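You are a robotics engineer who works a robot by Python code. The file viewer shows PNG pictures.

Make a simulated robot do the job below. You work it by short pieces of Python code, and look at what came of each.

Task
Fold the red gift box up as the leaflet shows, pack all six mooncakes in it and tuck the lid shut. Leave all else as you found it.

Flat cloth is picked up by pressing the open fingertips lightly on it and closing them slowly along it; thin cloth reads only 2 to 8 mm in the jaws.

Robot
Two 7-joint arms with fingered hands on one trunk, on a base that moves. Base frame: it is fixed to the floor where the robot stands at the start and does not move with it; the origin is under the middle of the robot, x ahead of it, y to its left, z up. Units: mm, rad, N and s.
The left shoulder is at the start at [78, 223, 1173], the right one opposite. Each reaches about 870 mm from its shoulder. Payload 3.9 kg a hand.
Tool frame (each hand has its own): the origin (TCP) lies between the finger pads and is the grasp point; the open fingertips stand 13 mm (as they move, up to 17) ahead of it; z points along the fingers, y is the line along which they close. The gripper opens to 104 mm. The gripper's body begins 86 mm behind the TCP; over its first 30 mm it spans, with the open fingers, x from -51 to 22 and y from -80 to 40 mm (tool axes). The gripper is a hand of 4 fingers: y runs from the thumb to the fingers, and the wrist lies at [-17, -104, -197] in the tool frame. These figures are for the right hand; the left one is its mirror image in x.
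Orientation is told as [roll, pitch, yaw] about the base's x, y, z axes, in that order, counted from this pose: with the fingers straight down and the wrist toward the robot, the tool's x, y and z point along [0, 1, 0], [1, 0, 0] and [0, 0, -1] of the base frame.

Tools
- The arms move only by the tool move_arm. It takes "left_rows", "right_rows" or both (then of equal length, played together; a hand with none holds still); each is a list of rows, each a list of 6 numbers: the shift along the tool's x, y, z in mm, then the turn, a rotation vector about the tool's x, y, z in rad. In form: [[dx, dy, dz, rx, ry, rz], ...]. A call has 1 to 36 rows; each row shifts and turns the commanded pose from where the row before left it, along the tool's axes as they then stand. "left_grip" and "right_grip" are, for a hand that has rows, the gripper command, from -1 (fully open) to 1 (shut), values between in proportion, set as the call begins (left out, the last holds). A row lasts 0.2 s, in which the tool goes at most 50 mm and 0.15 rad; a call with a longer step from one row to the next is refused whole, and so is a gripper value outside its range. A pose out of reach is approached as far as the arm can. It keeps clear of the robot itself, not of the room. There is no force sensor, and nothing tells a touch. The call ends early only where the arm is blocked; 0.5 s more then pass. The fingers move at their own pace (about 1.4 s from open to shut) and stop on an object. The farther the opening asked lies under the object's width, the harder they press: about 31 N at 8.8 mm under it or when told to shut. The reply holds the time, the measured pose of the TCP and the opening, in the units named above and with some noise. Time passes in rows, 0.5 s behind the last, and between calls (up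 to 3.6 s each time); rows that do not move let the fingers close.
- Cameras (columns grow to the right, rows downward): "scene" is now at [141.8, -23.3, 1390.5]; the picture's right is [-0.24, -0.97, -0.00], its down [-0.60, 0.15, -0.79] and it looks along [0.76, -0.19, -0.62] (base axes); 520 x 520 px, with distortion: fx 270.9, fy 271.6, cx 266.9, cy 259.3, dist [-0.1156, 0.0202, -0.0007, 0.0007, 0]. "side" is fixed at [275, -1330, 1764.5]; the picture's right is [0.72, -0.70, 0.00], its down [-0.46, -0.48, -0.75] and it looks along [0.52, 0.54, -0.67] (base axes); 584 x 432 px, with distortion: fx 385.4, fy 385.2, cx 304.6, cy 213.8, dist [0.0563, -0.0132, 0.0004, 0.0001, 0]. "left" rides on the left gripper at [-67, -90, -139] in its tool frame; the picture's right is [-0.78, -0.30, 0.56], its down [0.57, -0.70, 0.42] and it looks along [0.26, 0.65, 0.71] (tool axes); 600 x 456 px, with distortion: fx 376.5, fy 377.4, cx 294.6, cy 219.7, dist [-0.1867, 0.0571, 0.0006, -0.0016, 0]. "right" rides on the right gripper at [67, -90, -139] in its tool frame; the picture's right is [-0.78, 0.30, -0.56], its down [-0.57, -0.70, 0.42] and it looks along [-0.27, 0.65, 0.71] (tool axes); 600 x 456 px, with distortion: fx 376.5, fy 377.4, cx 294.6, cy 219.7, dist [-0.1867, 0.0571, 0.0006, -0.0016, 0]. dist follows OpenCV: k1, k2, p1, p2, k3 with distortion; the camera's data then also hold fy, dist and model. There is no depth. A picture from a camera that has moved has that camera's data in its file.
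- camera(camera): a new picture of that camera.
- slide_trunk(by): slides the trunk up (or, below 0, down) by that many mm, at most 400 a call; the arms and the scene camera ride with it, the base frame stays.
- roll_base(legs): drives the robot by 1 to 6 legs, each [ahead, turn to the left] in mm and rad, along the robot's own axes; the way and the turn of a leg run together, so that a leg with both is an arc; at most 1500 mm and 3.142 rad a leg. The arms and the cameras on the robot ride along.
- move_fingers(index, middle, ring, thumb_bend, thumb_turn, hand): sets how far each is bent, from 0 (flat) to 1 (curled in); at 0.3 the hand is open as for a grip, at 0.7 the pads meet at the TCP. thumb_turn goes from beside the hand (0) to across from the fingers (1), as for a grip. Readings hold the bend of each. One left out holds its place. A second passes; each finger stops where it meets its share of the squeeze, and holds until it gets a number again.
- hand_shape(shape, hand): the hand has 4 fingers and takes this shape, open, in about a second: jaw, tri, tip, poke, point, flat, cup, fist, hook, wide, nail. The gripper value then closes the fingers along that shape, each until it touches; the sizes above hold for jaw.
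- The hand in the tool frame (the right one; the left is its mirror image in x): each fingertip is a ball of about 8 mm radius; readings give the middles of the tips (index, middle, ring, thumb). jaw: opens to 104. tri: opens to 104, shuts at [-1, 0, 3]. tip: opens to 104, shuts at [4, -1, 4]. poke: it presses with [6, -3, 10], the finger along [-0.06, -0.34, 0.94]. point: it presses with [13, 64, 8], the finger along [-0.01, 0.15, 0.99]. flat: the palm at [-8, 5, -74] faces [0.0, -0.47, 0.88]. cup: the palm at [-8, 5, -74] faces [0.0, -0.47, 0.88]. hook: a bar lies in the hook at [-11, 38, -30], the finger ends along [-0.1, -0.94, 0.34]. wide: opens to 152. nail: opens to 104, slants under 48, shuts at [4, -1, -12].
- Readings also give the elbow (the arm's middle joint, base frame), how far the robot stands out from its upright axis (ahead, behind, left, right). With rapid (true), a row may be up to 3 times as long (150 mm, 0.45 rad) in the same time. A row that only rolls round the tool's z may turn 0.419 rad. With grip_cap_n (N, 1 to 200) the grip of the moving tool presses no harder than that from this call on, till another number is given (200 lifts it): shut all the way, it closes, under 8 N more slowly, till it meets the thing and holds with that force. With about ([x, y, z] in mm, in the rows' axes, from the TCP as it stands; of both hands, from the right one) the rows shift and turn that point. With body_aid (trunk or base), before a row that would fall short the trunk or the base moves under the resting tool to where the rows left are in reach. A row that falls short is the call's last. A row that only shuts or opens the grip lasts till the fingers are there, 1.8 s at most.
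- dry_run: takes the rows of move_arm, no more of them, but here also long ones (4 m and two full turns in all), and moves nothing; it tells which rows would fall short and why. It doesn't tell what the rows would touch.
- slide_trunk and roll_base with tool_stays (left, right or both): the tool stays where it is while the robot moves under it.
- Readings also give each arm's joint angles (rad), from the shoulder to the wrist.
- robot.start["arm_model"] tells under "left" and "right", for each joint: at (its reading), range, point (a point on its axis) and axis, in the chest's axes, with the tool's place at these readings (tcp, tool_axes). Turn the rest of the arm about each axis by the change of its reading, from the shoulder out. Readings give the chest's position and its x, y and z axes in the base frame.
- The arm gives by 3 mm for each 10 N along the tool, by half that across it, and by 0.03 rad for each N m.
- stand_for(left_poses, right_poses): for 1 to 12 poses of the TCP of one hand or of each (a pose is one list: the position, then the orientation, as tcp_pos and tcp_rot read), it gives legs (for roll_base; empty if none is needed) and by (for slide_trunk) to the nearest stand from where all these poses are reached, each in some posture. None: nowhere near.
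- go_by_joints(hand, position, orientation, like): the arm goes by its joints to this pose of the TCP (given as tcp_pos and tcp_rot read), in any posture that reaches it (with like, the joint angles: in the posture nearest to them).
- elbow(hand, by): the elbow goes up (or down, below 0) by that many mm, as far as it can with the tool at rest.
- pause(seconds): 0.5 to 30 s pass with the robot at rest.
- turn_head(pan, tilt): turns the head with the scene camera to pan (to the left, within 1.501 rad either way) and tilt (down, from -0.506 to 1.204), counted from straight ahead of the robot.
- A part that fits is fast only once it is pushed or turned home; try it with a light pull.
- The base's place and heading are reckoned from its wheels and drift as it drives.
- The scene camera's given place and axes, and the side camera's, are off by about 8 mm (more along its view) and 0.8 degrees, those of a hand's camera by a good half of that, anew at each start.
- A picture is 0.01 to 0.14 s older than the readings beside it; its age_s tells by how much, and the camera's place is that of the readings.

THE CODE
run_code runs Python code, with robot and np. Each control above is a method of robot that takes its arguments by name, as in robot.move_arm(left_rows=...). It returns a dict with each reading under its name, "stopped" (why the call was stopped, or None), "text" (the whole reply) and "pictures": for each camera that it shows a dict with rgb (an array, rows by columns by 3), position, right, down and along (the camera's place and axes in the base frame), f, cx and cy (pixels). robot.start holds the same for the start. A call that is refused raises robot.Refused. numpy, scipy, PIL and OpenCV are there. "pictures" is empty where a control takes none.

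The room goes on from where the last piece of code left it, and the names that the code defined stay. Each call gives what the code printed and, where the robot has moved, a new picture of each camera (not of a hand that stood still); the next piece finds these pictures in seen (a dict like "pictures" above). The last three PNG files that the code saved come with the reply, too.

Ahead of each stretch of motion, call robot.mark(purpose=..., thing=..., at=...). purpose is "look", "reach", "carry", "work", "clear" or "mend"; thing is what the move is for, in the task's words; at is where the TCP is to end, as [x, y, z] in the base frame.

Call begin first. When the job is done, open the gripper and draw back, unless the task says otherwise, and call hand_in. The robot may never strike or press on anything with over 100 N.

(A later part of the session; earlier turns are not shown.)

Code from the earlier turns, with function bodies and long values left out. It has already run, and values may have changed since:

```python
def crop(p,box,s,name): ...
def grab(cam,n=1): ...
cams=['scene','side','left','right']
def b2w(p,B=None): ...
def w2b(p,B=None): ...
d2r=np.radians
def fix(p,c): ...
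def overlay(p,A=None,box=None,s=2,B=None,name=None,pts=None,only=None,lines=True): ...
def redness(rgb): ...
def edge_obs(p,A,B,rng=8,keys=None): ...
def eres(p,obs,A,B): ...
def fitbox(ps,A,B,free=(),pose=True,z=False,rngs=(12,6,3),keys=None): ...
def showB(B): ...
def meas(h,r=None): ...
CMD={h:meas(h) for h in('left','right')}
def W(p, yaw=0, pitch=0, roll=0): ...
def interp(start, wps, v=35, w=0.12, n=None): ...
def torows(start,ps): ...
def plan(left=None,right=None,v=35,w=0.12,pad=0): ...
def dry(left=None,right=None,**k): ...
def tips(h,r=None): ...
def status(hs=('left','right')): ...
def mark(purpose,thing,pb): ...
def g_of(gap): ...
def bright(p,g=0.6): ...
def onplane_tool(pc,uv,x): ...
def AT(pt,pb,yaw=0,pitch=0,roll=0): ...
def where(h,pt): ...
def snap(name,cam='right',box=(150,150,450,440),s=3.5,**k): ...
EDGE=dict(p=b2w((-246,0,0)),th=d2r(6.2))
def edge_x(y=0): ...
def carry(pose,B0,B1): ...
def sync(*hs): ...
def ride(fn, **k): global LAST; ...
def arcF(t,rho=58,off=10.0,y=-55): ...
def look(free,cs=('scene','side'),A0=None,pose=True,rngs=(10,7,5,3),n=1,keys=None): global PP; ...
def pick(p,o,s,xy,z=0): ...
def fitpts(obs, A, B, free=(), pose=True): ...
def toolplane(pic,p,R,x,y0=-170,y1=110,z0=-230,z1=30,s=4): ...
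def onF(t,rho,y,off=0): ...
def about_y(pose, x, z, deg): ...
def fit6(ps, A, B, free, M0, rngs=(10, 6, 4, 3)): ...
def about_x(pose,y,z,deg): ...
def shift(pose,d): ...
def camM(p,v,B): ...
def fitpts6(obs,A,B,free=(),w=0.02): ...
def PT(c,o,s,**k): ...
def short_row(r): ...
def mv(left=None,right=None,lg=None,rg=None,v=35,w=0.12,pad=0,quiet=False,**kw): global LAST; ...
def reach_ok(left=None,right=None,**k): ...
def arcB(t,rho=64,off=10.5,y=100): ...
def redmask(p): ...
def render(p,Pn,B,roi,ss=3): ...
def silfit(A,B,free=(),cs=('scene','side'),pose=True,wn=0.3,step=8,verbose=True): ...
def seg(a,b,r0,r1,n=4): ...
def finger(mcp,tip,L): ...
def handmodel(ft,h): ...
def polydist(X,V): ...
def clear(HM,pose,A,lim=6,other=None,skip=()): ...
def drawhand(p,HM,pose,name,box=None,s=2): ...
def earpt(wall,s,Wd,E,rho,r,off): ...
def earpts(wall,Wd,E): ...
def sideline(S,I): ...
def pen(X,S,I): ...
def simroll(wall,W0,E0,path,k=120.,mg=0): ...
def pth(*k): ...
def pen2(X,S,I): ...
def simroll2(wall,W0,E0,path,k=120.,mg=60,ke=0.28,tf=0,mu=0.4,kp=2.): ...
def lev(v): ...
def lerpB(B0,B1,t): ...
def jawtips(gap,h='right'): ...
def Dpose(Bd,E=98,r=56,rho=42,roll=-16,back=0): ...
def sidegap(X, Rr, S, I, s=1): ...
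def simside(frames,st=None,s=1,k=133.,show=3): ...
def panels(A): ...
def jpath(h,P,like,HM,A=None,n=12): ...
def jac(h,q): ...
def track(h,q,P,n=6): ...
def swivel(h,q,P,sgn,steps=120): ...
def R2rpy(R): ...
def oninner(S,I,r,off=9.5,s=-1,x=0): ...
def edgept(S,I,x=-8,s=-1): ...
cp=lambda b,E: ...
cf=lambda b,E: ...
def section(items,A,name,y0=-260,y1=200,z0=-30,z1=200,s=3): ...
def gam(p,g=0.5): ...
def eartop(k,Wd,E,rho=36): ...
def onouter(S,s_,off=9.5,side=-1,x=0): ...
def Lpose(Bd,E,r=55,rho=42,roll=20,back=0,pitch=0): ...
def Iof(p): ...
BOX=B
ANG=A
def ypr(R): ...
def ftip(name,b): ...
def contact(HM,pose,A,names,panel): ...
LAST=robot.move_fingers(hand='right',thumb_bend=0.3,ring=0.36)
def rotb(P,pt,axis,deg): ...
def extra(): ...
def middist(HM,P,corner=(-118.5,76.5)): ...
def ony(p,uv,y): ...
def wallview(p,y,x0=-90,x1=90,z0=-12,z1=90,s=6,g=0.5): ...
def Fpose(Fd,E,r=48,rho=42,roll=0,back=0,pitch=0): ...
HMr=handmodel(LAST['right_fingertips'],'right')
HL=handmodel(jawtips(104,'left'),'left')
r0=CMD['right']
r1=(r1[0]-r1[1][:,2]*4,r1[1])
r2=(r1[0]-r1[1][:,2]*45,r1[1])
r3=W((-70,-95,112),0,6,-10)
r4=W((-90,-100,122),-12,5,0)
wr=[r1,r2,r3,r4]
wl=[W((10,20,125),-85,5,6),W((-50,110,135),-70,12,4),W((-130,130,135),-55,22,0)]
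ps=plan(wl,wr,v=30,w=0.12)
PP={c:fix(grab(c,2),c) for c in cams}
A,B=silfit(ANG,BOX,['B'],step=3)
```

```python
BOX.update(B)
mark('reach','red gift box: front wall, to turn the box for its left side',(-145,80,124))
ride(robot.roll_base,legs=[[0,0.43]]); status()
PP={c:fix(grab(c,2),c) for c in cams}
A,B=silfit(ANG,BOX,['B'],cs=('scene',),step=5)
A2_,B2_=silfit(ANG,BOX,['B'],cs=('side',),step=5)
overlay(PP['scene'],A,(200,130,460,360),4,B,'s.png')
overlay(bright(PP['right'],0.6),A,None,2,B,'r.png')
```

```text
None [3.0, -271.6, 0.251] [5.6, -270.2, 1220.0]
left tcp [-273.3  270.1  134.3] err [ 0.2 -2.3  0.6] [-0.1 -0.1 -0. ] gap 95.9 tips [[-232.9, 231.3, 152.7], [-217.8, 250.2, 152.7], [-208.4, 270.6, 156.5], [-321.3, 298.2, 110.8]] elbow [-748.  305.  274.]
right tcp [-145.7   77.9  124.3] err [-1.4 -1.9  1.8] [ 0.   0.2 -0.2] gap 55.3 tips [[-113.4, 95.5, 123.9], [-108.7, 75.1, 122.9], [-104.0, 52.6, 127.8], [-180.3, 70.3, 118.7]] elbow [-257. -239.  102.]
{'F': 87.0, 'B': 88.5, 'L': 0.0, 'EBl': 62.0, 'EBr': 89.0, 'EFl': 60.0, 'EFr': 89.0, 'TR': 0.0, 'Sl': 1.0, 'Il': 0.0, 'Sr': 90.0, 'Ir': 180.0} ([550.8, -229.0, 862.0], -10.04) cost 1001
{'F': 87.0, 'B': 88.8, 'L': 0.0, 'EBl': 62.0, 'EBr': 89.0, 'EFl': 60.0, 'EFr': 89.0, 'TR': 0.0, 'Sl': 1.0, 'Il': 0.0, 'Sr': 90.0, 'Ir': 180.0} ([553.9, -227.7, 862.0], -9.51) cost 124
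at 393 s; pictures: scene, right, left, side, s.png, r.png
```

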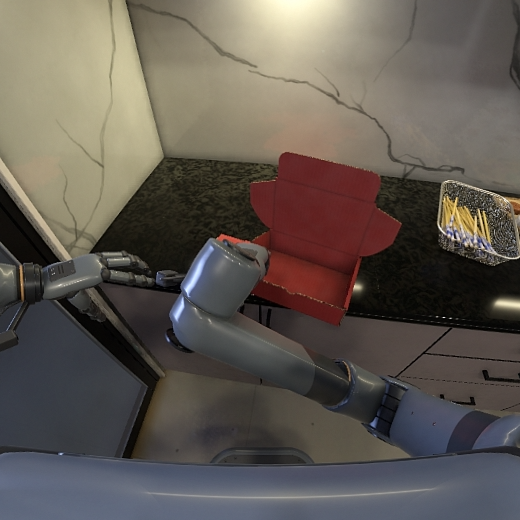

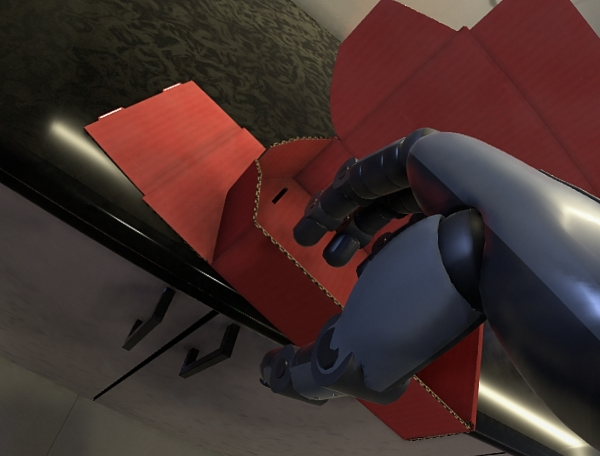

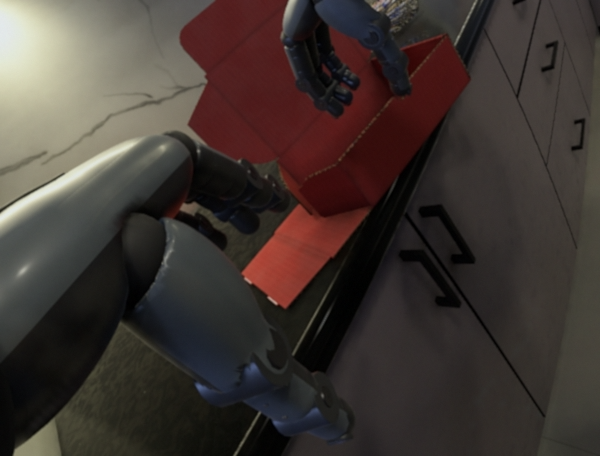

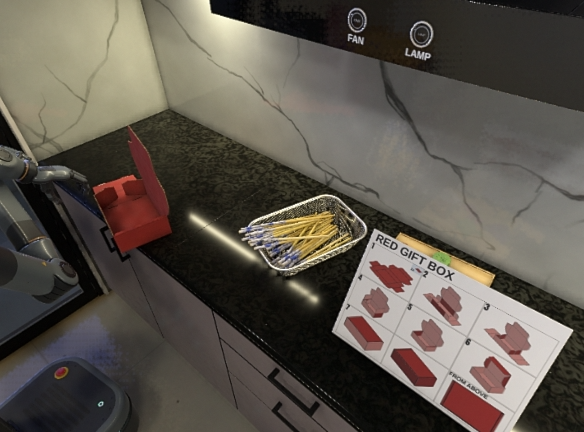

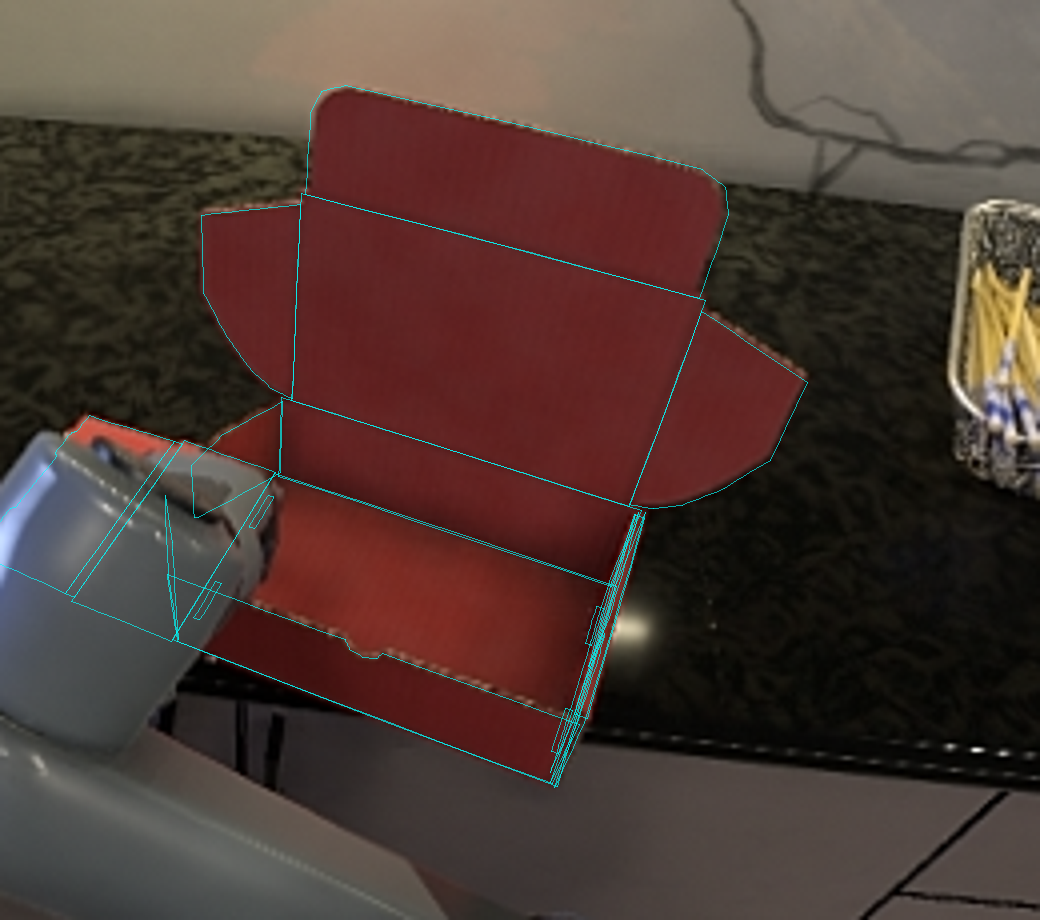

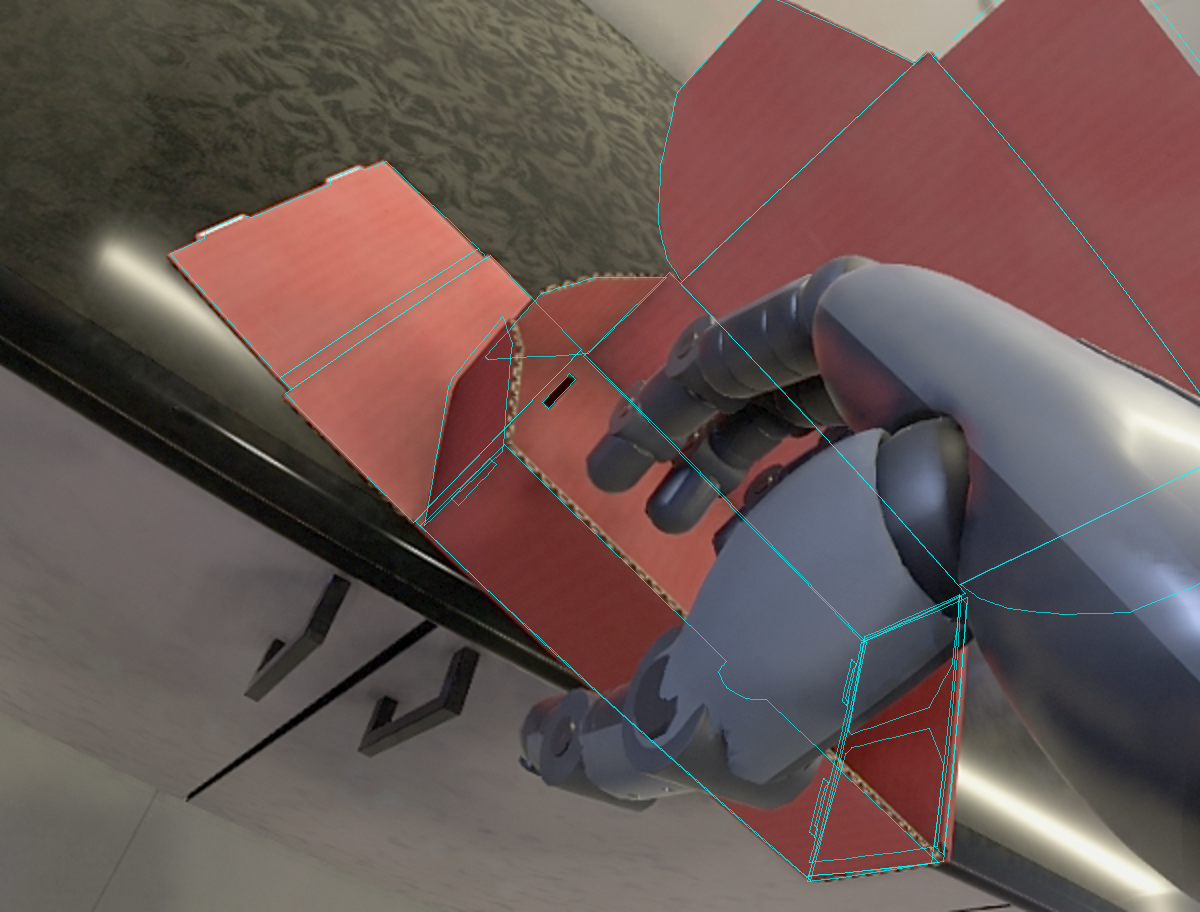

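```python
BOX.update(B); ANG['B']=88.5
HM=handmodel(jawtips(56),'right')
g=AT([0,0,3],(-81,55,50),0,0,0); pre=AT([0,0,3],(-88,58,98),4,2,0)
for P in interp(CMD['right'],[pre,g],15,0.1): print(w2b(P[0]).round(),clear(HM,P,ANG,lim=6))
turn=[rotb(g,(0,0,0),(0,0,1),a) for a in (5,10,15,20,25)]
assert reach_ok(right=[pre,g]+turn)
mark('reach','red gift box: front wall',(-81,55,53))
mv(right=[pre,g],v=30,w=0.13,quiet=True)
mv(right=[g],rg=1,pad=2)
mark('work','red gift box: turn it for the left side',w2b(turn[-1][0]))
mv(right=turn,v=20,w=0.1)
PP={c:fix(grab(c,2),c) for c in cams}
B0=dict(c=BOX['c'].copy(),th=BOX['th']+d2r(25))
A,B=silfit(ANG,B0,['B'],step=5)
overlay(PP['scene'],A,(200,130,460,360),4,B,'s.png')
```

```text
[-133.   77.  118.] 
[-122.   72.  114.] 
[-111.   67.  110.] 
[-99.  63. 105.] 
[-88.  58. 101.] 
[-86.  57.  89.] 
[-85.  56.  77.] 
[-83.  56.  65.] 
[-81.  55.  53.] 
right tcp [-80.8  53.   55.7] err [ 0.2 -2.   2.7] [-0.4  0.2  0.1] gap 0.2 tips [[-76.0, 59.9, 52.0], [-76.4, 42.5, 53.0], [-76.7, 23.0, 55.2], [-87.9, 53.4, 54.1]] elbow [-260. -259.   94.]
right tcp [-97.3  13.7  55.8] err [-0.6 -1.9  2.8] [ 0.3  0.1 -0.2] gap 0.2 tips [[-95.3, 23.6, 52.2], [-88.3, 5.2, 52.9], [-82.3, -13.7, 55.0], [-103.9, 11.1, 54.2]] elbow [-265. -342.   91.]
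{'F': 87.0, 'B': 88.6, 'L': 0.0, 'EBl': 62.0, 'EBr': 89.0, 'EFl': 60.0, 'EFr': 89.0, 'TR': 0.0, 'Sl': 1.0, 'Il': 0.0, 'Sr': 90.0, 'Ir': 180.0} ([548.2, -243.0, 862.0], 6.61) cost 1685
at 403 s; pictures: scene, right, side, s.png
```

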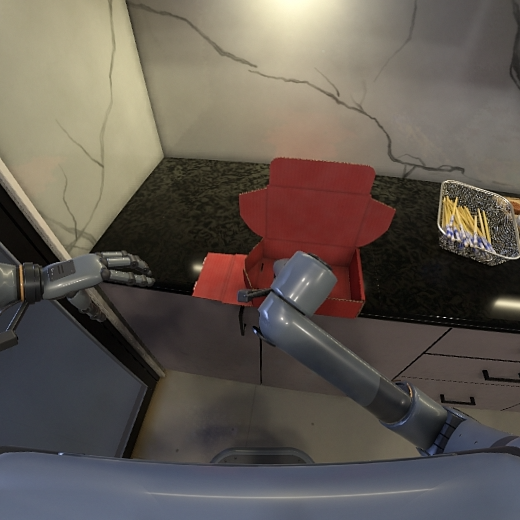

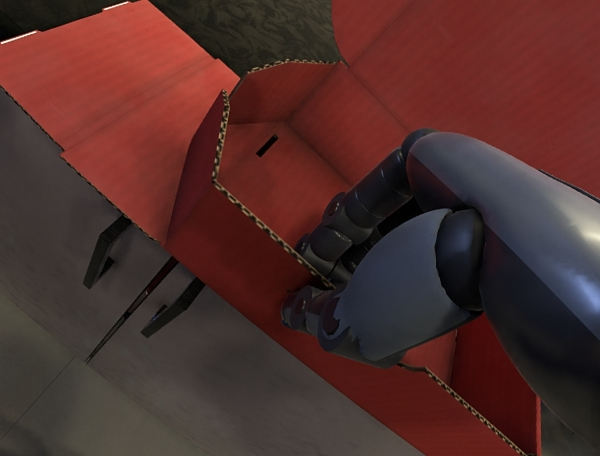

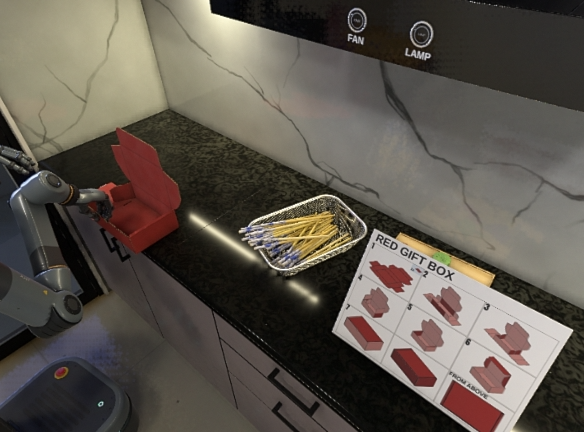

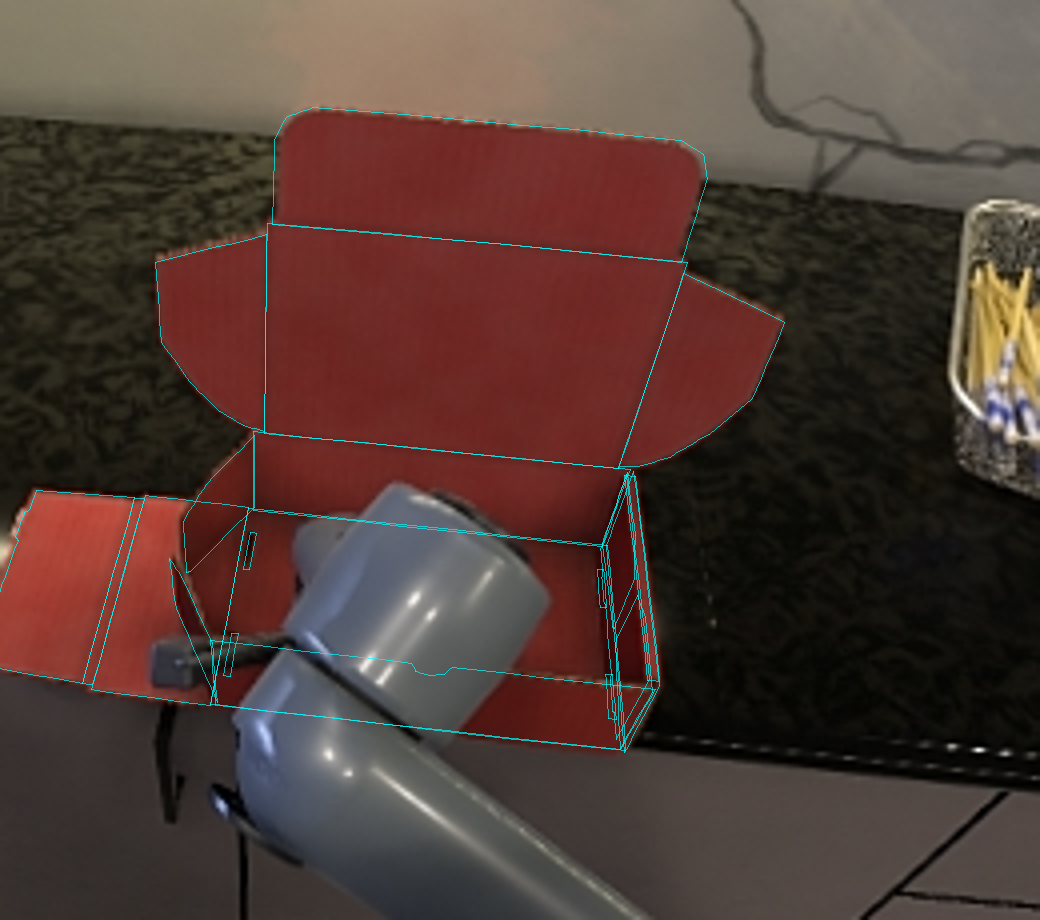

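```python
BOX.update(B); pc=w2b(meas('right')[0]); print(pc,edge_x(182))
c=CMD['right']; turn=[shift(rotb(c,pc,(0,0,1),a),(-a/3,0,0)) for a in (4.5,9)]
mv(right=turn,v=20,w=0.09)
PP={c:fix(grab(c,2),c) for c in cams}
B0=dict(c=BOX['c']+[0,12,0],th=BOX['th']+d2r(8))
A,B=silfit(ANG,B0,['B'],step=5); BOX.update(B); print(edge_x(182),edge_x(0),edge_x(-124))
overlay(bright(PP['right'],0.6),A,None,2,B,'r.png')
```

```text
[-85.1  54.6  55.8] -58.335743946650375
right tcp [-89.9  55.   54.6] err [-2.7 -1.4  1.6] [ 0.1 -0.1 -0.4] gap 0.2 tips [[-86.5, 64.5, 51.0], [-82.2, 45.3, 51.8], [-79.8, 26.4, 56.1], [-96.8, 53.3, 53.0]] elbow [-345. -259.   94.]
{'F': 87.0, 'B': 88.8, 'L': 0.0, 'EBl': 62.0, 'EBr': 89.0, 'EFl': 60.0, 'EFr': 89.0, 'TR': 0.0, 'Sl': 1.0, 'Il': 0.0, 'Sr': 90.0, 'Ir': 180.0} ([549.4, -230.9, 862.0], 15.22) cost 1842
-33.979705752599614 -62.879064897077434 -82.56873816034803
at 407 s; pictures: scene, right, side, r.png
```

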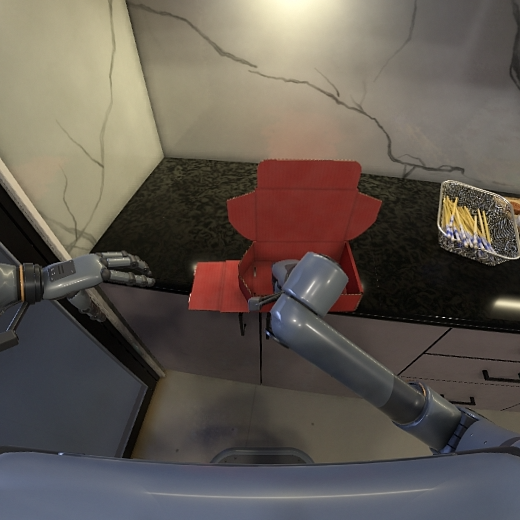

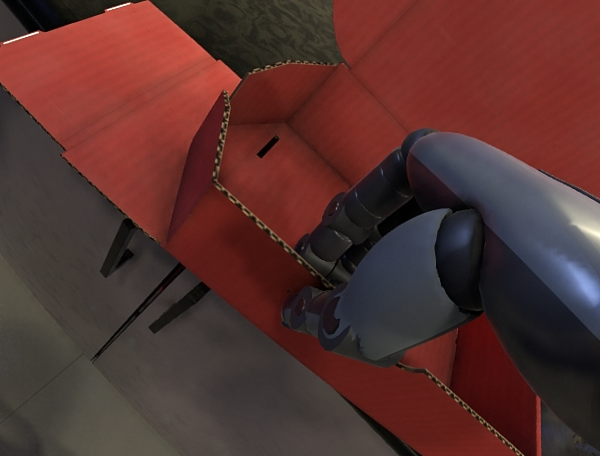

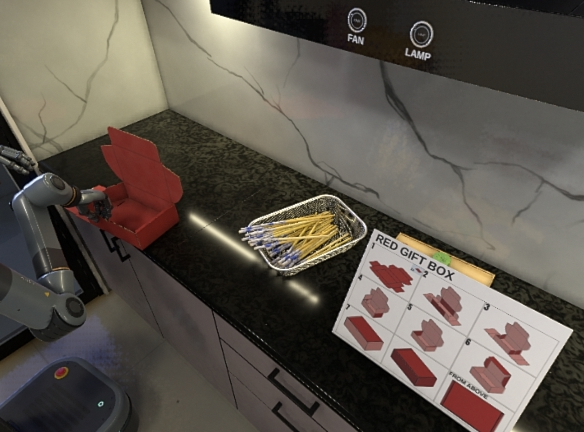

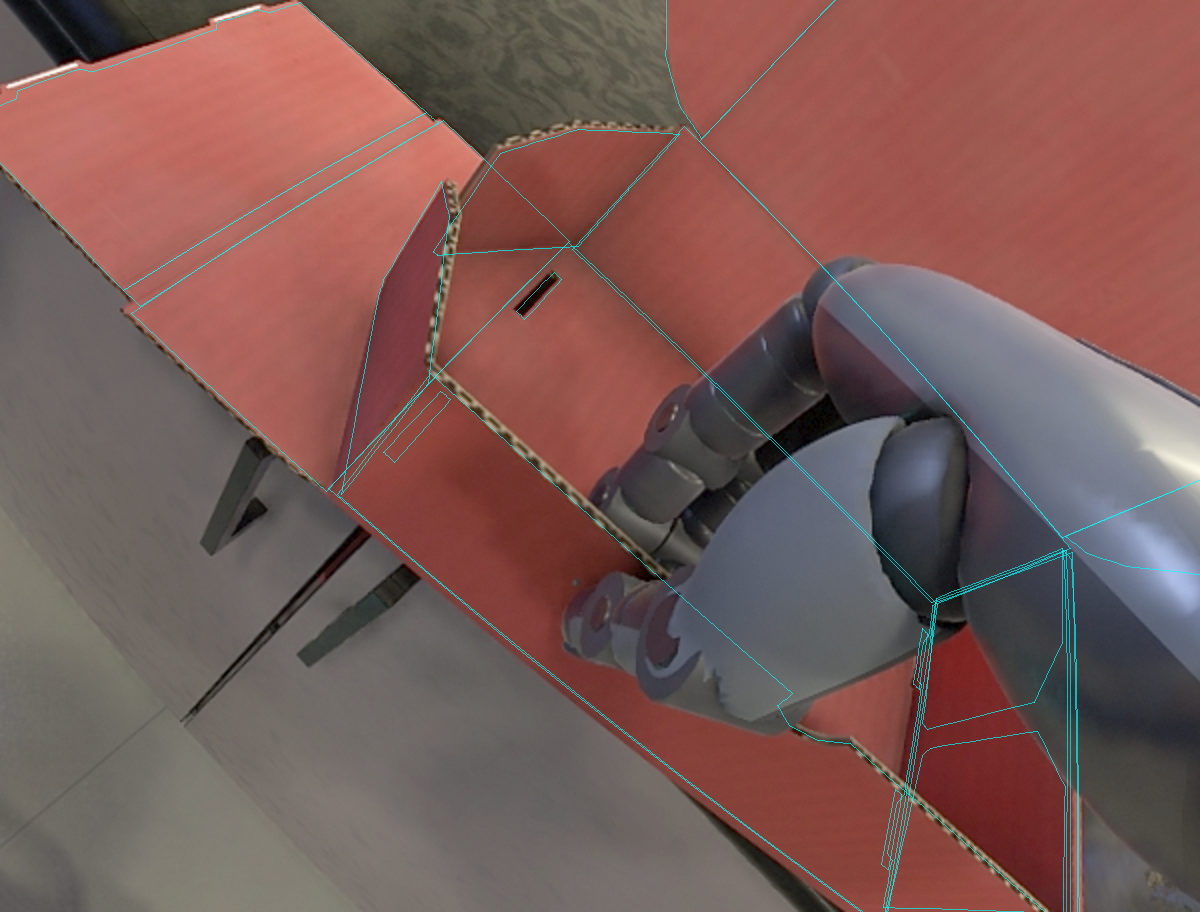

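```python
ANG.update(Sl=0,EBl=61,EFl=60,B=88.7); status()
RTt=np.array([0,-60,1.])
def rft(b,tt=RTt): return np.array([ftip('index',b),ftip('middle',b),ftip('ring',b),tt],float)
def lft(b,tt=RTt): return rft(b,tt)*[-1,1,1]
HO=handmodel(rft(0.3),'right')
land=AT(RTt,(-11,57,9),90,11,0); print('land',w2b(land[0]+rft(0.3)@land[1].T).round(),clear(HO,land,ANG,lim=10))
for b,pt,E in ((0.45,16,72),(0.58,24,88),(0.68,32,100),(0.72,34,104)):
    P=AT(RTt,(-11,57,9),90,pt,0); H=handmodel(rft(b),'right'); print(b,pt,w2b(P[0]+rft(b)@P[1].T).round().tolist(),clear(H,P,dict(ANG,EBl=E,EFl=E,Sl=80 if b>0.6 else 0),lim=8))
c=CMD['right']; up=(c[0]+[0,0,12],c[1])
wr=[(c[0]+[0,0,45],c[1]),W((-55,80,112),40,6,0),W((-22,104,108),78,10,0),shift(land,(0,0,66)),shift(land,(0,0,0))]
for P in interp(up,wr,20,0.12)[::2]: print(w2b(P[0]).round(),clear(HO,P,ANG,lim=6))
LI=np.array(ftip('index',0))*[-1,1,1]
HF=handmodel(lft(0),'left')
wl=[AT(LI,(-150,240,40),-38,36,0),AT(LI,(-125,212,-13),-32,42,0)]
print(reach_ok(left=wl+[AT(LI,(-62,183,-13),-28,42,0)],right=wr))
print(clear(HF,AT(LI,(-62,183,-13),-28,42,0),ANG,lim=12), [ (P[0]+P[1]@[17,-104,-197]).round() for P in wl])
```

```text
left tcp [-131.6  363.7  134.3] err [-1.  -2.   0.6] [-0.1 -0.1 -0. ] gap 95.9 tips [[-111.1, 311.7, 152.7], [-89.6, 322.5, 152.7], [-72.4, 337.1, 156.5], [-163.5, 409.4, 110.8]] elbow [-548.  594.  274.]
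right tcp [-84.9  56.5  54.6] err [-2.9 -1.   1.6] [ 0.1 -0.1 -0.4] gap 0.2 tips [[-80.2, 65.4, 51.0], [-78.7, 45.8, 51.8], [-79.3, 26.7, 56.1], [-92.0, 55.9, 53.0]] elbow [-384. -215.   94.]
land [[-23. 174.  30.]
 [  0. 175.  29.]
 [ 24. 175.  33.]
 [-11.  57.   9.]] index/EFl -2, thumbtip/floor -0, thumbtip/counter 2, ring/EBl 4, indextip/EFl 4, ringtip/EBl 9
0.45 16 [[-21.0, 153.0, 31.0], [0.0, 154.0, 30.0], [23.0, 153.0, 34.0], [-11.0, 57.0, 9.0]] index/EFl -2, thumbtip/floor -0, indextip/EFl 2, thumbtip/counter 2, ring/EBl 3, ringtip/EBl 5, middletip/EBl 5, middletip/EFl 5
0.58 24 [[-20.0, 134.0, 38.0], [0.0, 135.0, 38.0], [21.0, 133.0, 41.0], [-11.0, 57.0, 9.0]] index/EFl -1, thumbtip/floor -0, indextip/EFl 2, ringtip/EBl 2, thumbtip/counter 2, ring/EBl 4, middletip/EBl 5, middletip/EFl 5
0.68 32 [[-18.0, 118.0, 44.0], [-0.0, 119.0, 43.0], [19.0, 116.0, 47.0], [-11.0, 57.0, 9.0]] middle/Sl -3, middletip/Sl -3, index/EFl -2, indextip/EFl -2, ringtip/EBl -2, middle/Rl -1, thumbtip/floor -0, ring/EBl 1, middle/Il 1, thumbtip/counter 2, indextip/Sl 3, ring/Sl 3, ringtip/Sl 3, middletip/EBl 4, middletip/EFl 5, middletip/Rl 6, index/Sl 6, ring/Rl 6, ring/Il 7, ringtip/Rl 7
0.72 34 [[-18.0, 115.0, 45.0], [0.0, 115.0, 45.0], [19.0, 113.0, 48.0], [-11.0, 57.0, 9.0]] index/EFl -2, indextip/EFl -2, ringtip/EBl -1, thumbtip/floor -0, ring/EBl 1, middle/Sl 2, middletip/Sl 2, thumbtip/counter 2, middle/Rl 4, middle/Il 5, middletip/EBl 6, indextip/Sl 7, middletip/EFl 7, ring/Sl 7, ringtip/Sl 7, middletip/Rl 8
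[-82.  58.  82.] 
[-77.  62. 101.] 
[-66.  71. 106.] 
[-55.  80. 112.] 
[-44.  88. 111.] 
[-33.  96. 109.] 
[-22. 104. 108.] 
[-11. 116.  87.] 
[-11. 116.  54.] 
[-11. 116.  21.] index/EFl -2, thumbtip/floor -0, thumbtip/counter 2, ring/EBl 4, indextip/EFl 4
True
middle/Il -7, middletip/Il -5, ring/Il -4, middle/Rl -3, middletip/Rl -3, ringtip/Il -2, index/Sl 0, indextip/Sl 0, index/Rl 2, indextip/Rl 2, middletip/Sl 2, middle/Sl 3, ringtip/counter 4, index/Il 5, middletip/counter 5, indextip/Il 6 [array([108.,  93., 923.]), array([127.,  47., 842.])]
at 409 s; pictures: scene, side
```

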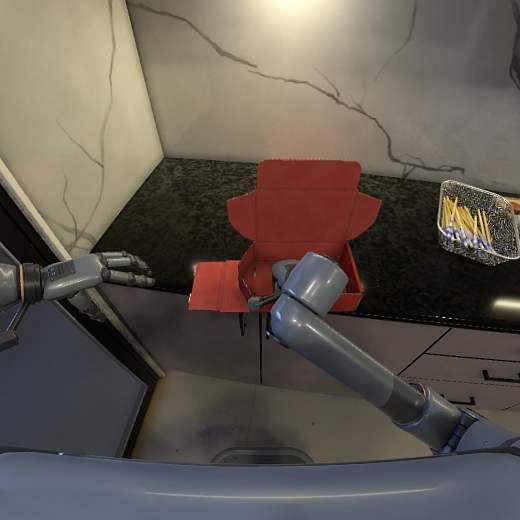

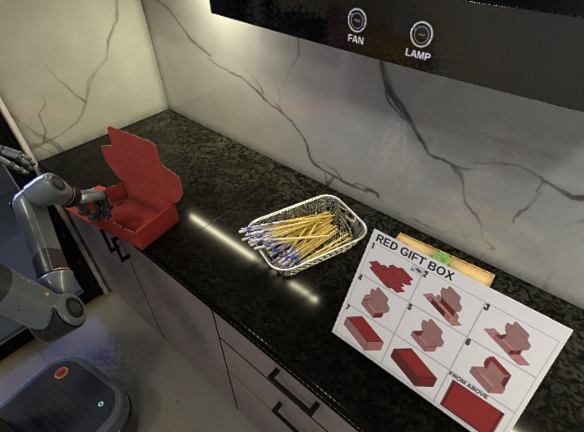

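```python
land=AT(RTt,(-11,59,9),90,11,0)
wr=[(c[0]+[0,0,46],c[1]),W((-55,84,112),40,6,0),W((-22,112,108),78,10,0),shift(land,(0,9,66)),shift(land,(0,9,22))]
wl=[AT(LI,(-150,260,60),-40,32,0),AT(LI,(-128,208,-19),-26,42,0)]
mark('reach','red gift box: left ears and floor',w2b(land[0]))
mv(right=[up],rg=-1,v=6,pad=1,quiet=True)
mv(left=wl,right=wr,v=36,w=0.14)
PP={c_:fix(grab(c_,2),c_) for c_ in cams}
A,B=silfit(ANG,BOX,['B'],step=3)
overlay(bright(PP['right'],0.6),A,None,2,B,'r.png',only=('EBl','EFl','Sl','Il'),pts=b2w(tips('right')))
overlay(bright(PP['left'],0.6),A,None,2,B,'l.png',only=('EBl','EFl','Sl','Il','F'))
```

```text
left tcp [-173.   243.1 -103.8] err [ 0.5 -2.7 -0.7] [-0.1 -0.  -0.2] gap 95.9 tips [[-138.3, 211.9, -67.9], [-125.0, 231.9, -66.8], [-118.2, 253.6, -64.0], [-212.9, 262.4, -144.9]] elbow [-656.  326.  138.]
right tcp [ -9.9 123.2  43.3] err [ 1.1 -3.5 -0.1] [-0.4  0.4 -0.3] gap 102.2 tips [[-21.3, 182.1, 50.1], [1.5, 182.9, 50.8], [25.7, 181.6, 54.5], [-9.5, 63.8, 31.2]] elbow [-278. -210.  153.]
{'F': 87.0, 'B': 89.3, 'L': 0.0, 'EBl': 61.0, 'EBr': 89.0, 'EFl': 60.0, 'EFr': 89.0, 'TR': 0.0, 'Sl': 0.0, 'Il': 0.0, 'Sr': 90.0, 'Ir': 180.0} ([544.9, -228.1, 862.0], 15.63) cost 2622
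at 414 s; pictures: scene, right, left, side, r.png, l.png
```

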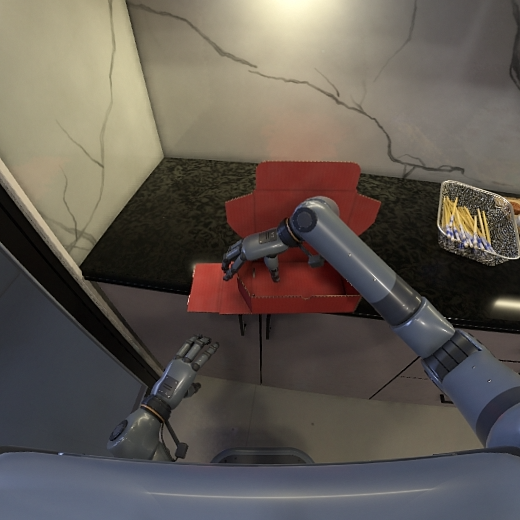

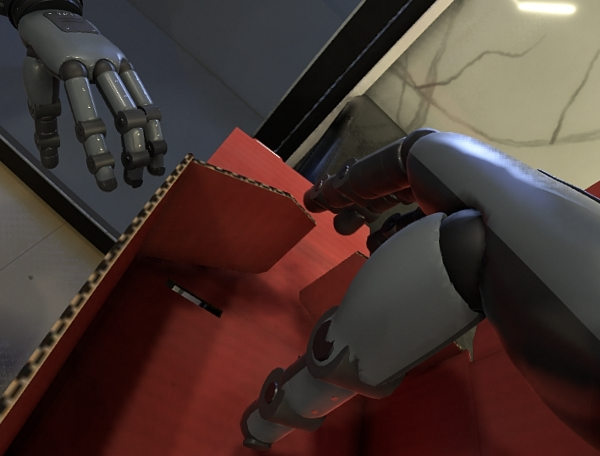

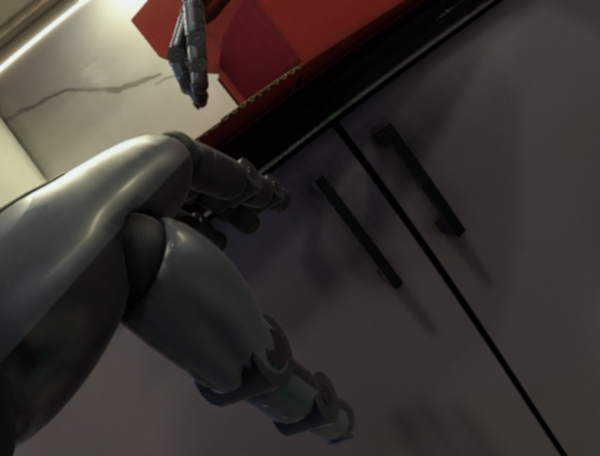

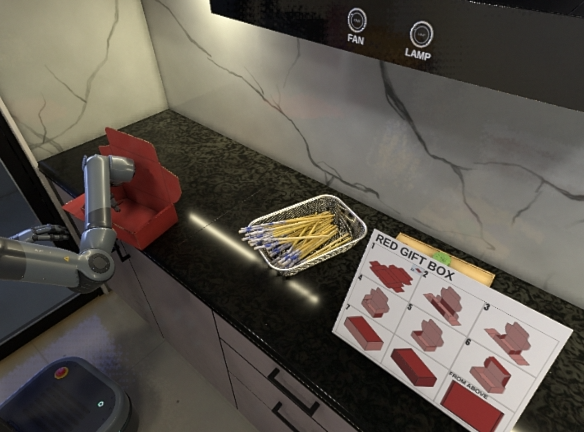

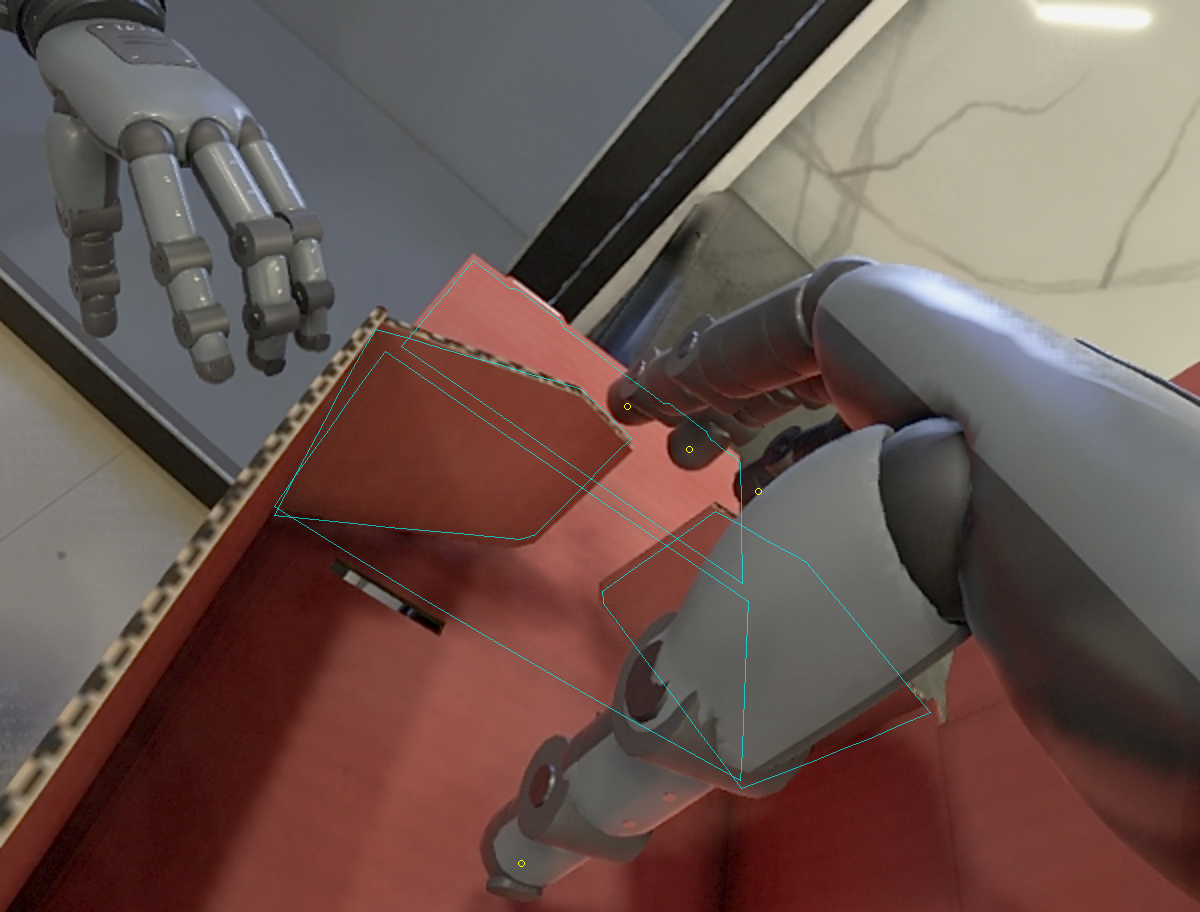

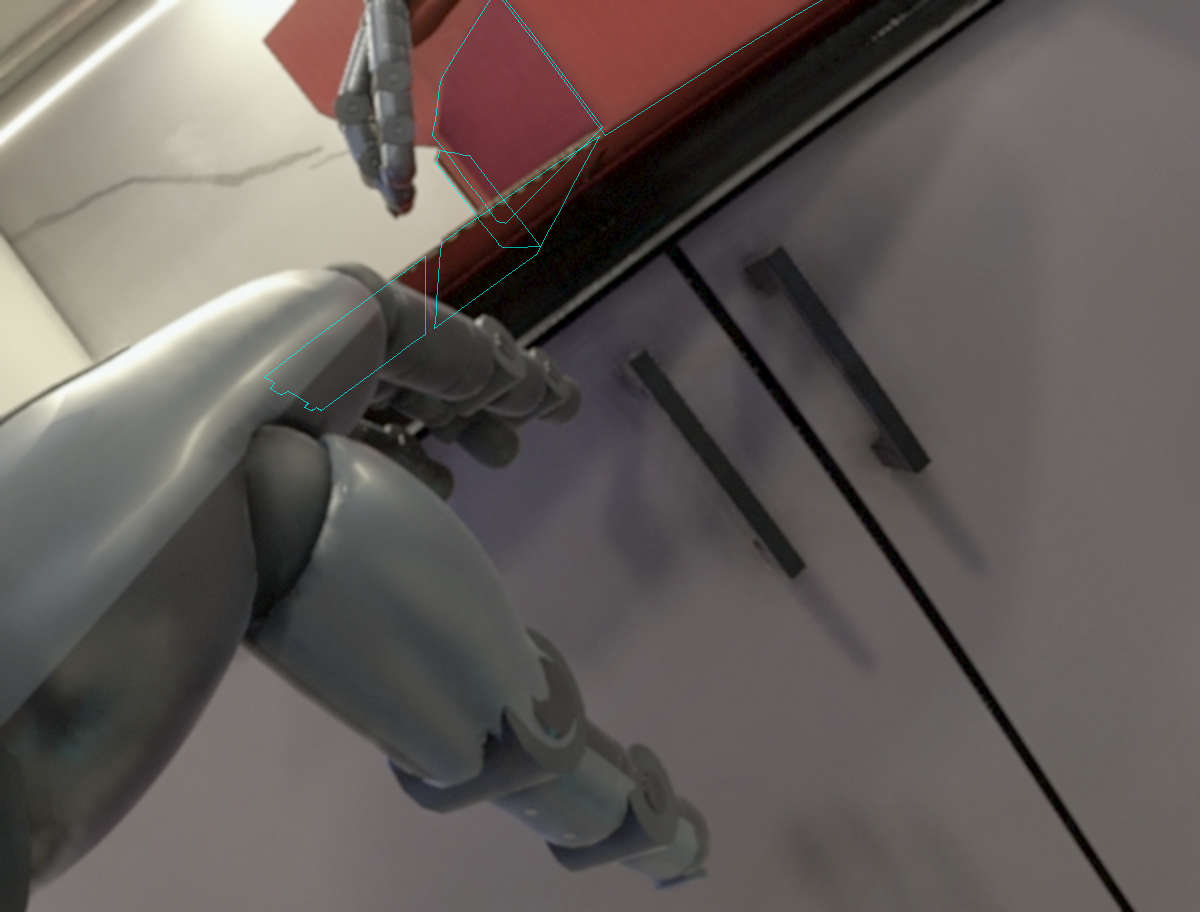

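```python
BOX.update(B)
land=AT(RTt,(-11,61,3.5),90,11,0)
mark('work','red gift box: left ears in',w2b(land[0]))
mv(right=[shift(land,(0,4,14)),(*land,8)],v=15,pad=0)
LAST=robot.move_fingers(hand='right',index=0.52,middle=0.52,ring=0.52); status(['right'])
P=AT(RTt,(-11,61,3.5),90,31,0)
mv(right=[P],w=0.09,v=20,quiet=True)
LAST=robot.move_fingers(hand='right',index=0.74,middle=0.74,ring=0.74)
LAST=robot.move_fingers(hand='left',index=0,middle=0,ring=0); status(); print(LAST['right_bend'],LAST['right_fingertips'],LAST['left_fingertips'])
PP={c_:fix(grab(c_,2),c_) for c_ in cams}
A,B=silfit(dict(ANG,EBl=98,EFl=98),BOX,['B'],step=3)
overlay(bright(PP['right'],0.6),A,None,2,B,'r.png',only=('EBl','EFl','Sl','Il'),pts=b2w(tips('right')))
overlay(PP['scene'],A,(170,200,330,380),5,B,'s.png',lines=False)
```

```text
right tcp [-11.5 119.4  21.2] err [-0.5 -0.3  5.3] [-0.3  0.2 -0.1] gap 101.6 tips [[-23.1, 178.2, 28.1], [-0.3, 179.1, 28.8], [23.9, 177.9, 32.6], [-10.8, 60.1, 9.1]] elbow [-287. -214.  148.]
right tcp [-11.6 119.5  21.2] err [-0.6 -0.2  5.3] [-0.3  0.1 -0.2] gap 80.2 tips [[-21.8, 153.4, 22.1], [-0.2, 150.1, 23.0], [21.0, 151.2, 27.1], [-11.1, 60.1, 9.1]] elbow [-287. -214.  148.]
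left tcp [-167.5  239.7 -104. ] err [ 0.7 -3.5 -0.9] [-0.  -0.1 -0.2] gap 127.2 tips [[-126.7, 203.2, -41.6], [-104.4, 221.4, -19.7], [-99.0, 250.0, -21.5], [-207.3, 259.2, -145.1]] elbow [-647.  329.  135.]
right tcp [-11.  109.8  42.4] err [-0.  -2.1  7.1] [-0.9 -0.1 -0.2] gap 39.6 tips [[-17.1, 102.5, 42.4], [-0.0, 108.0, 44.8], [18.2, 98.0, 45.9], [-11.3, 57.8, 10.7]] elbow [-315. -220.  127.]
[0.75, 0.74, 0.76, 0.3, 0.98] [[6.0, -6.3, -3.6], [-11.0, -0.3, -3.0], [-29.3, -8.3, -8.9], [0.0, -60.9, 1.3]] [[-14.3, 81.0, -10.9], [11.9, 104.5, -19.3], [39.9, 97.3, -23.3], [-0.3, -60.4, 0.8]]
{'F': 87.0, 'B': 88.7, 'L': 0.0, 'EBl': 98.0, 'EBr': 89.0, 'EFl': 98.0, 'EFr': 89.0, 'TR': 0.0, 'Sl': 0.0, 'Il': 0.0, 'Sr': 90.0, 'Ir': 180.0} ([544.3, -228.6, 862.0], 15.45) cost 2303
at 421 s; pictures: scene, right, left, side, r.png, s.png
```

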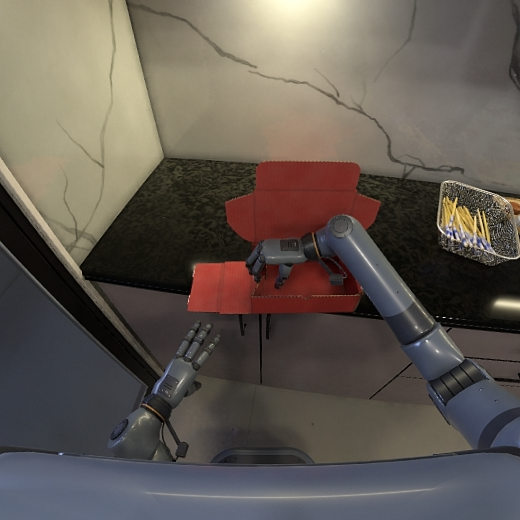

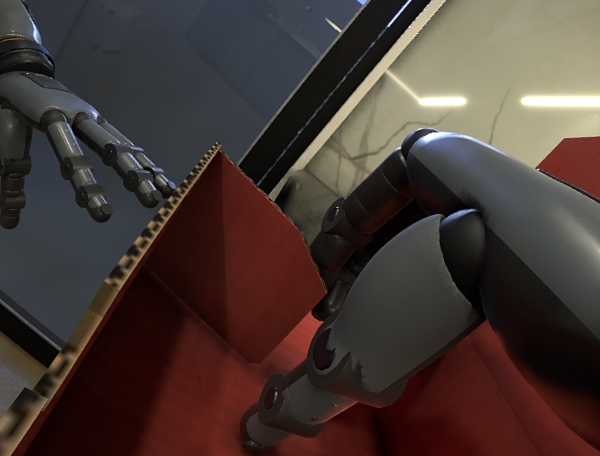

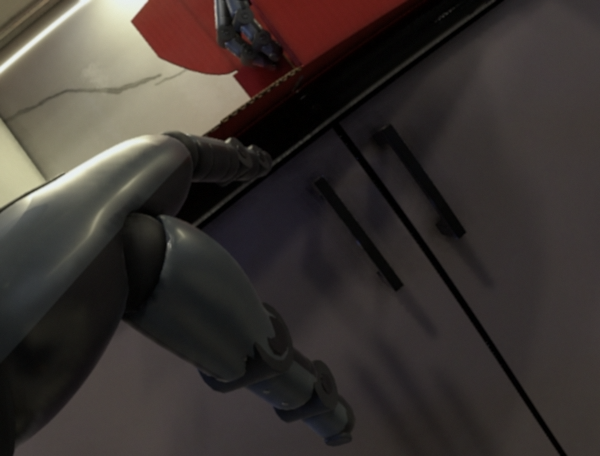

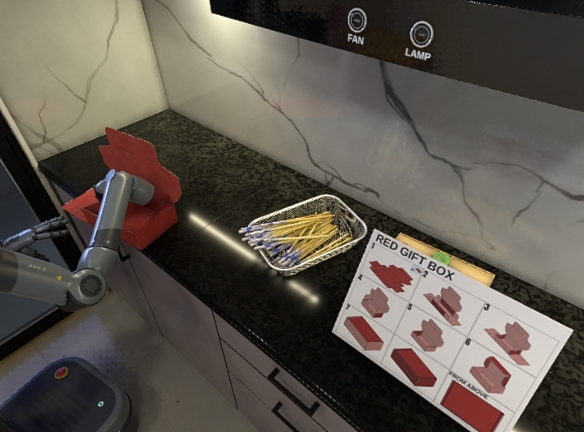

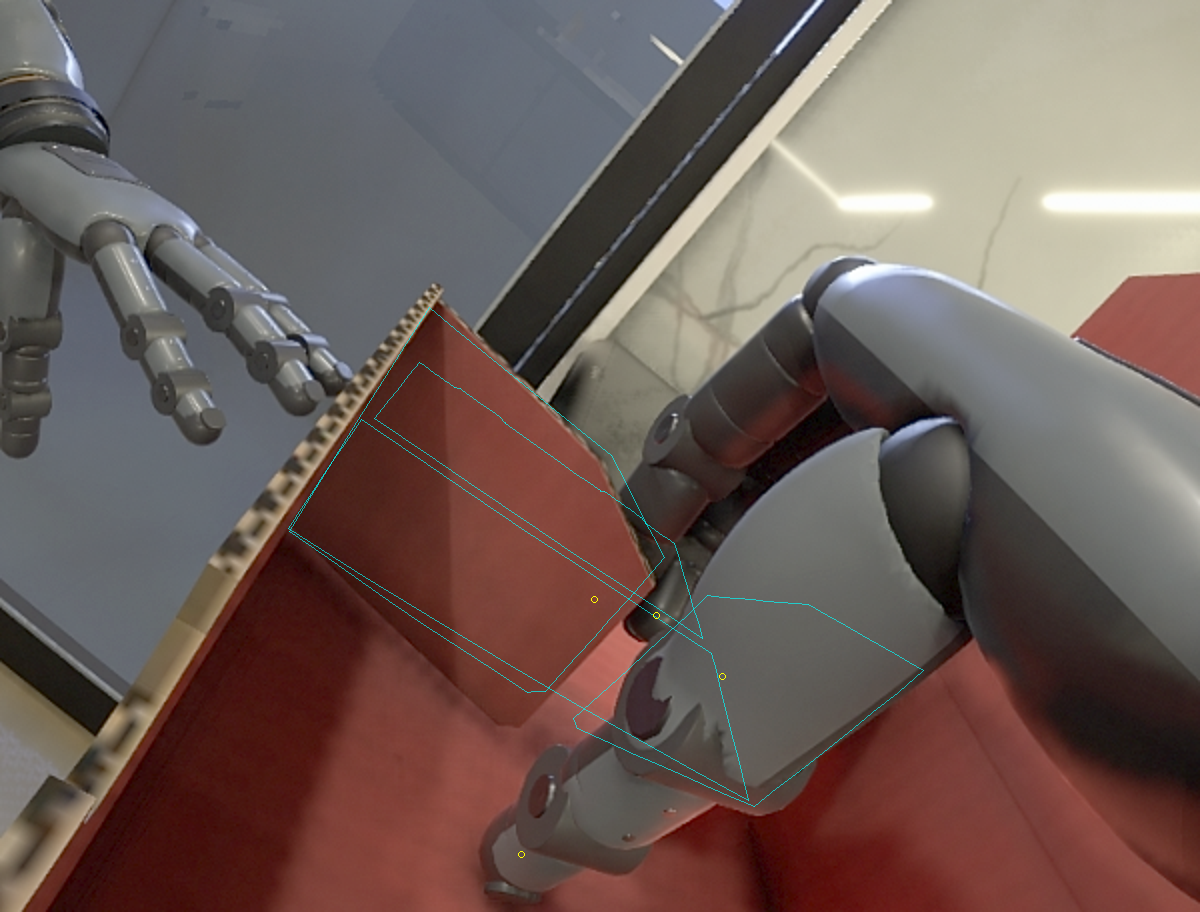

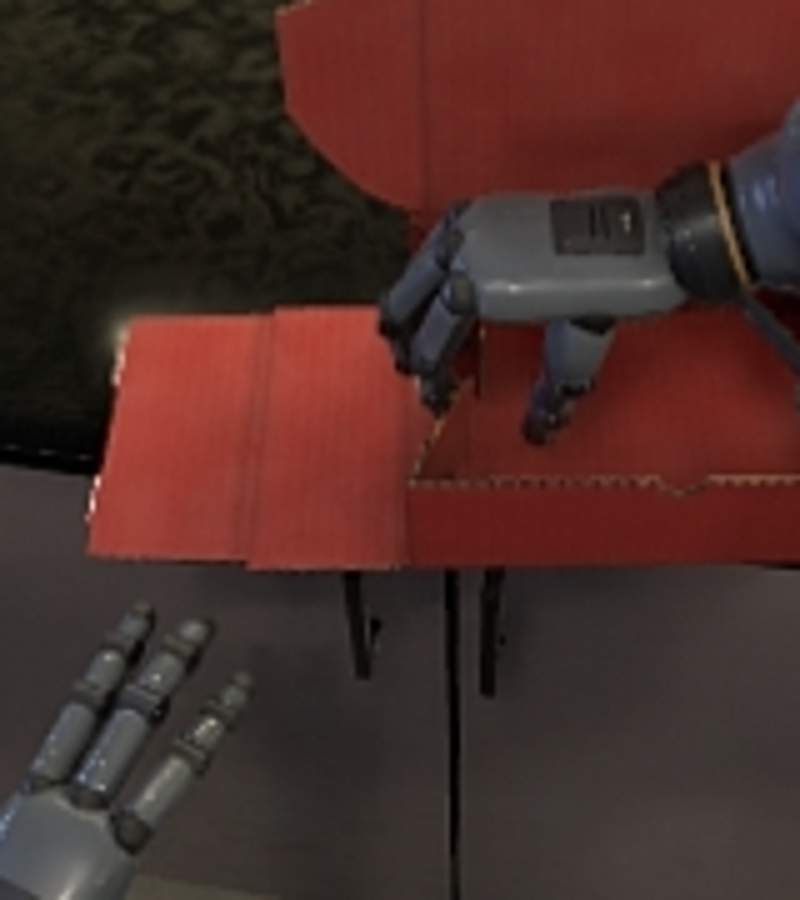

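```python
BOX.update(B); ANG.update(EBl=110,EFl=110)
mark('reach','red gift box: left side wall',w2b(AT(LI,(-66,184,-21),-22,42,0)[0]))
mv(left=[AT(LI,(-92,195,-22),-23,42,0),AT(LI,(-66,186,-22),-22,42,0)],v=18,pad=0); print(LAST['left_bend'],LAST['left_fingertips'],LAST['right_fingertips'],edge_x(184),edge_x(230))
HF=handmodel(LAST['left_fingertips'],'left'); print(clear(HF,meas('left'),ANG,lim=15))
```

```text
left tcp [-115.1  217.4 -105.5] err [-1.  -3.1  0.6] [-0.2 -0.4 -0.3] gap 142.1 tips [[-71.2, 182.4, -24.7], [-51.1, 204.2, -20.8], [-47.9, 233.1, -22.8], [-156.0, 233.8, -146.8]] elbow [-615.  315.  110.]
[0.0, 0.01, 0.0, 0.32, 0.98] [[-15.9, 94.3, -23.3], [11.9, 104.5, -19.3], [39.9, 97.3, -23.3], [-0.3, -60.4, 0.8]] [[6.0, -6.3, -3.6], [-11.0, -0.3, -3.0], [-29.3, -8.3, -8.9], [0.0, -60.9, 1.3]] -28.104832275535777 -20.61514104201987
middle/Il 2, middletip/Il 4, middle/Rl 5, middletip/Rl 5, index/Sl 7, indextip/Sl 7, ring/Il 8, middle/Sl 9, middletip/Sl 9, ringtip/Il 9, index/Rl 10, indextip/Rl 10, index/Il 13, indextip/Il 13
at 423 s; pictures: scene, left, side
```

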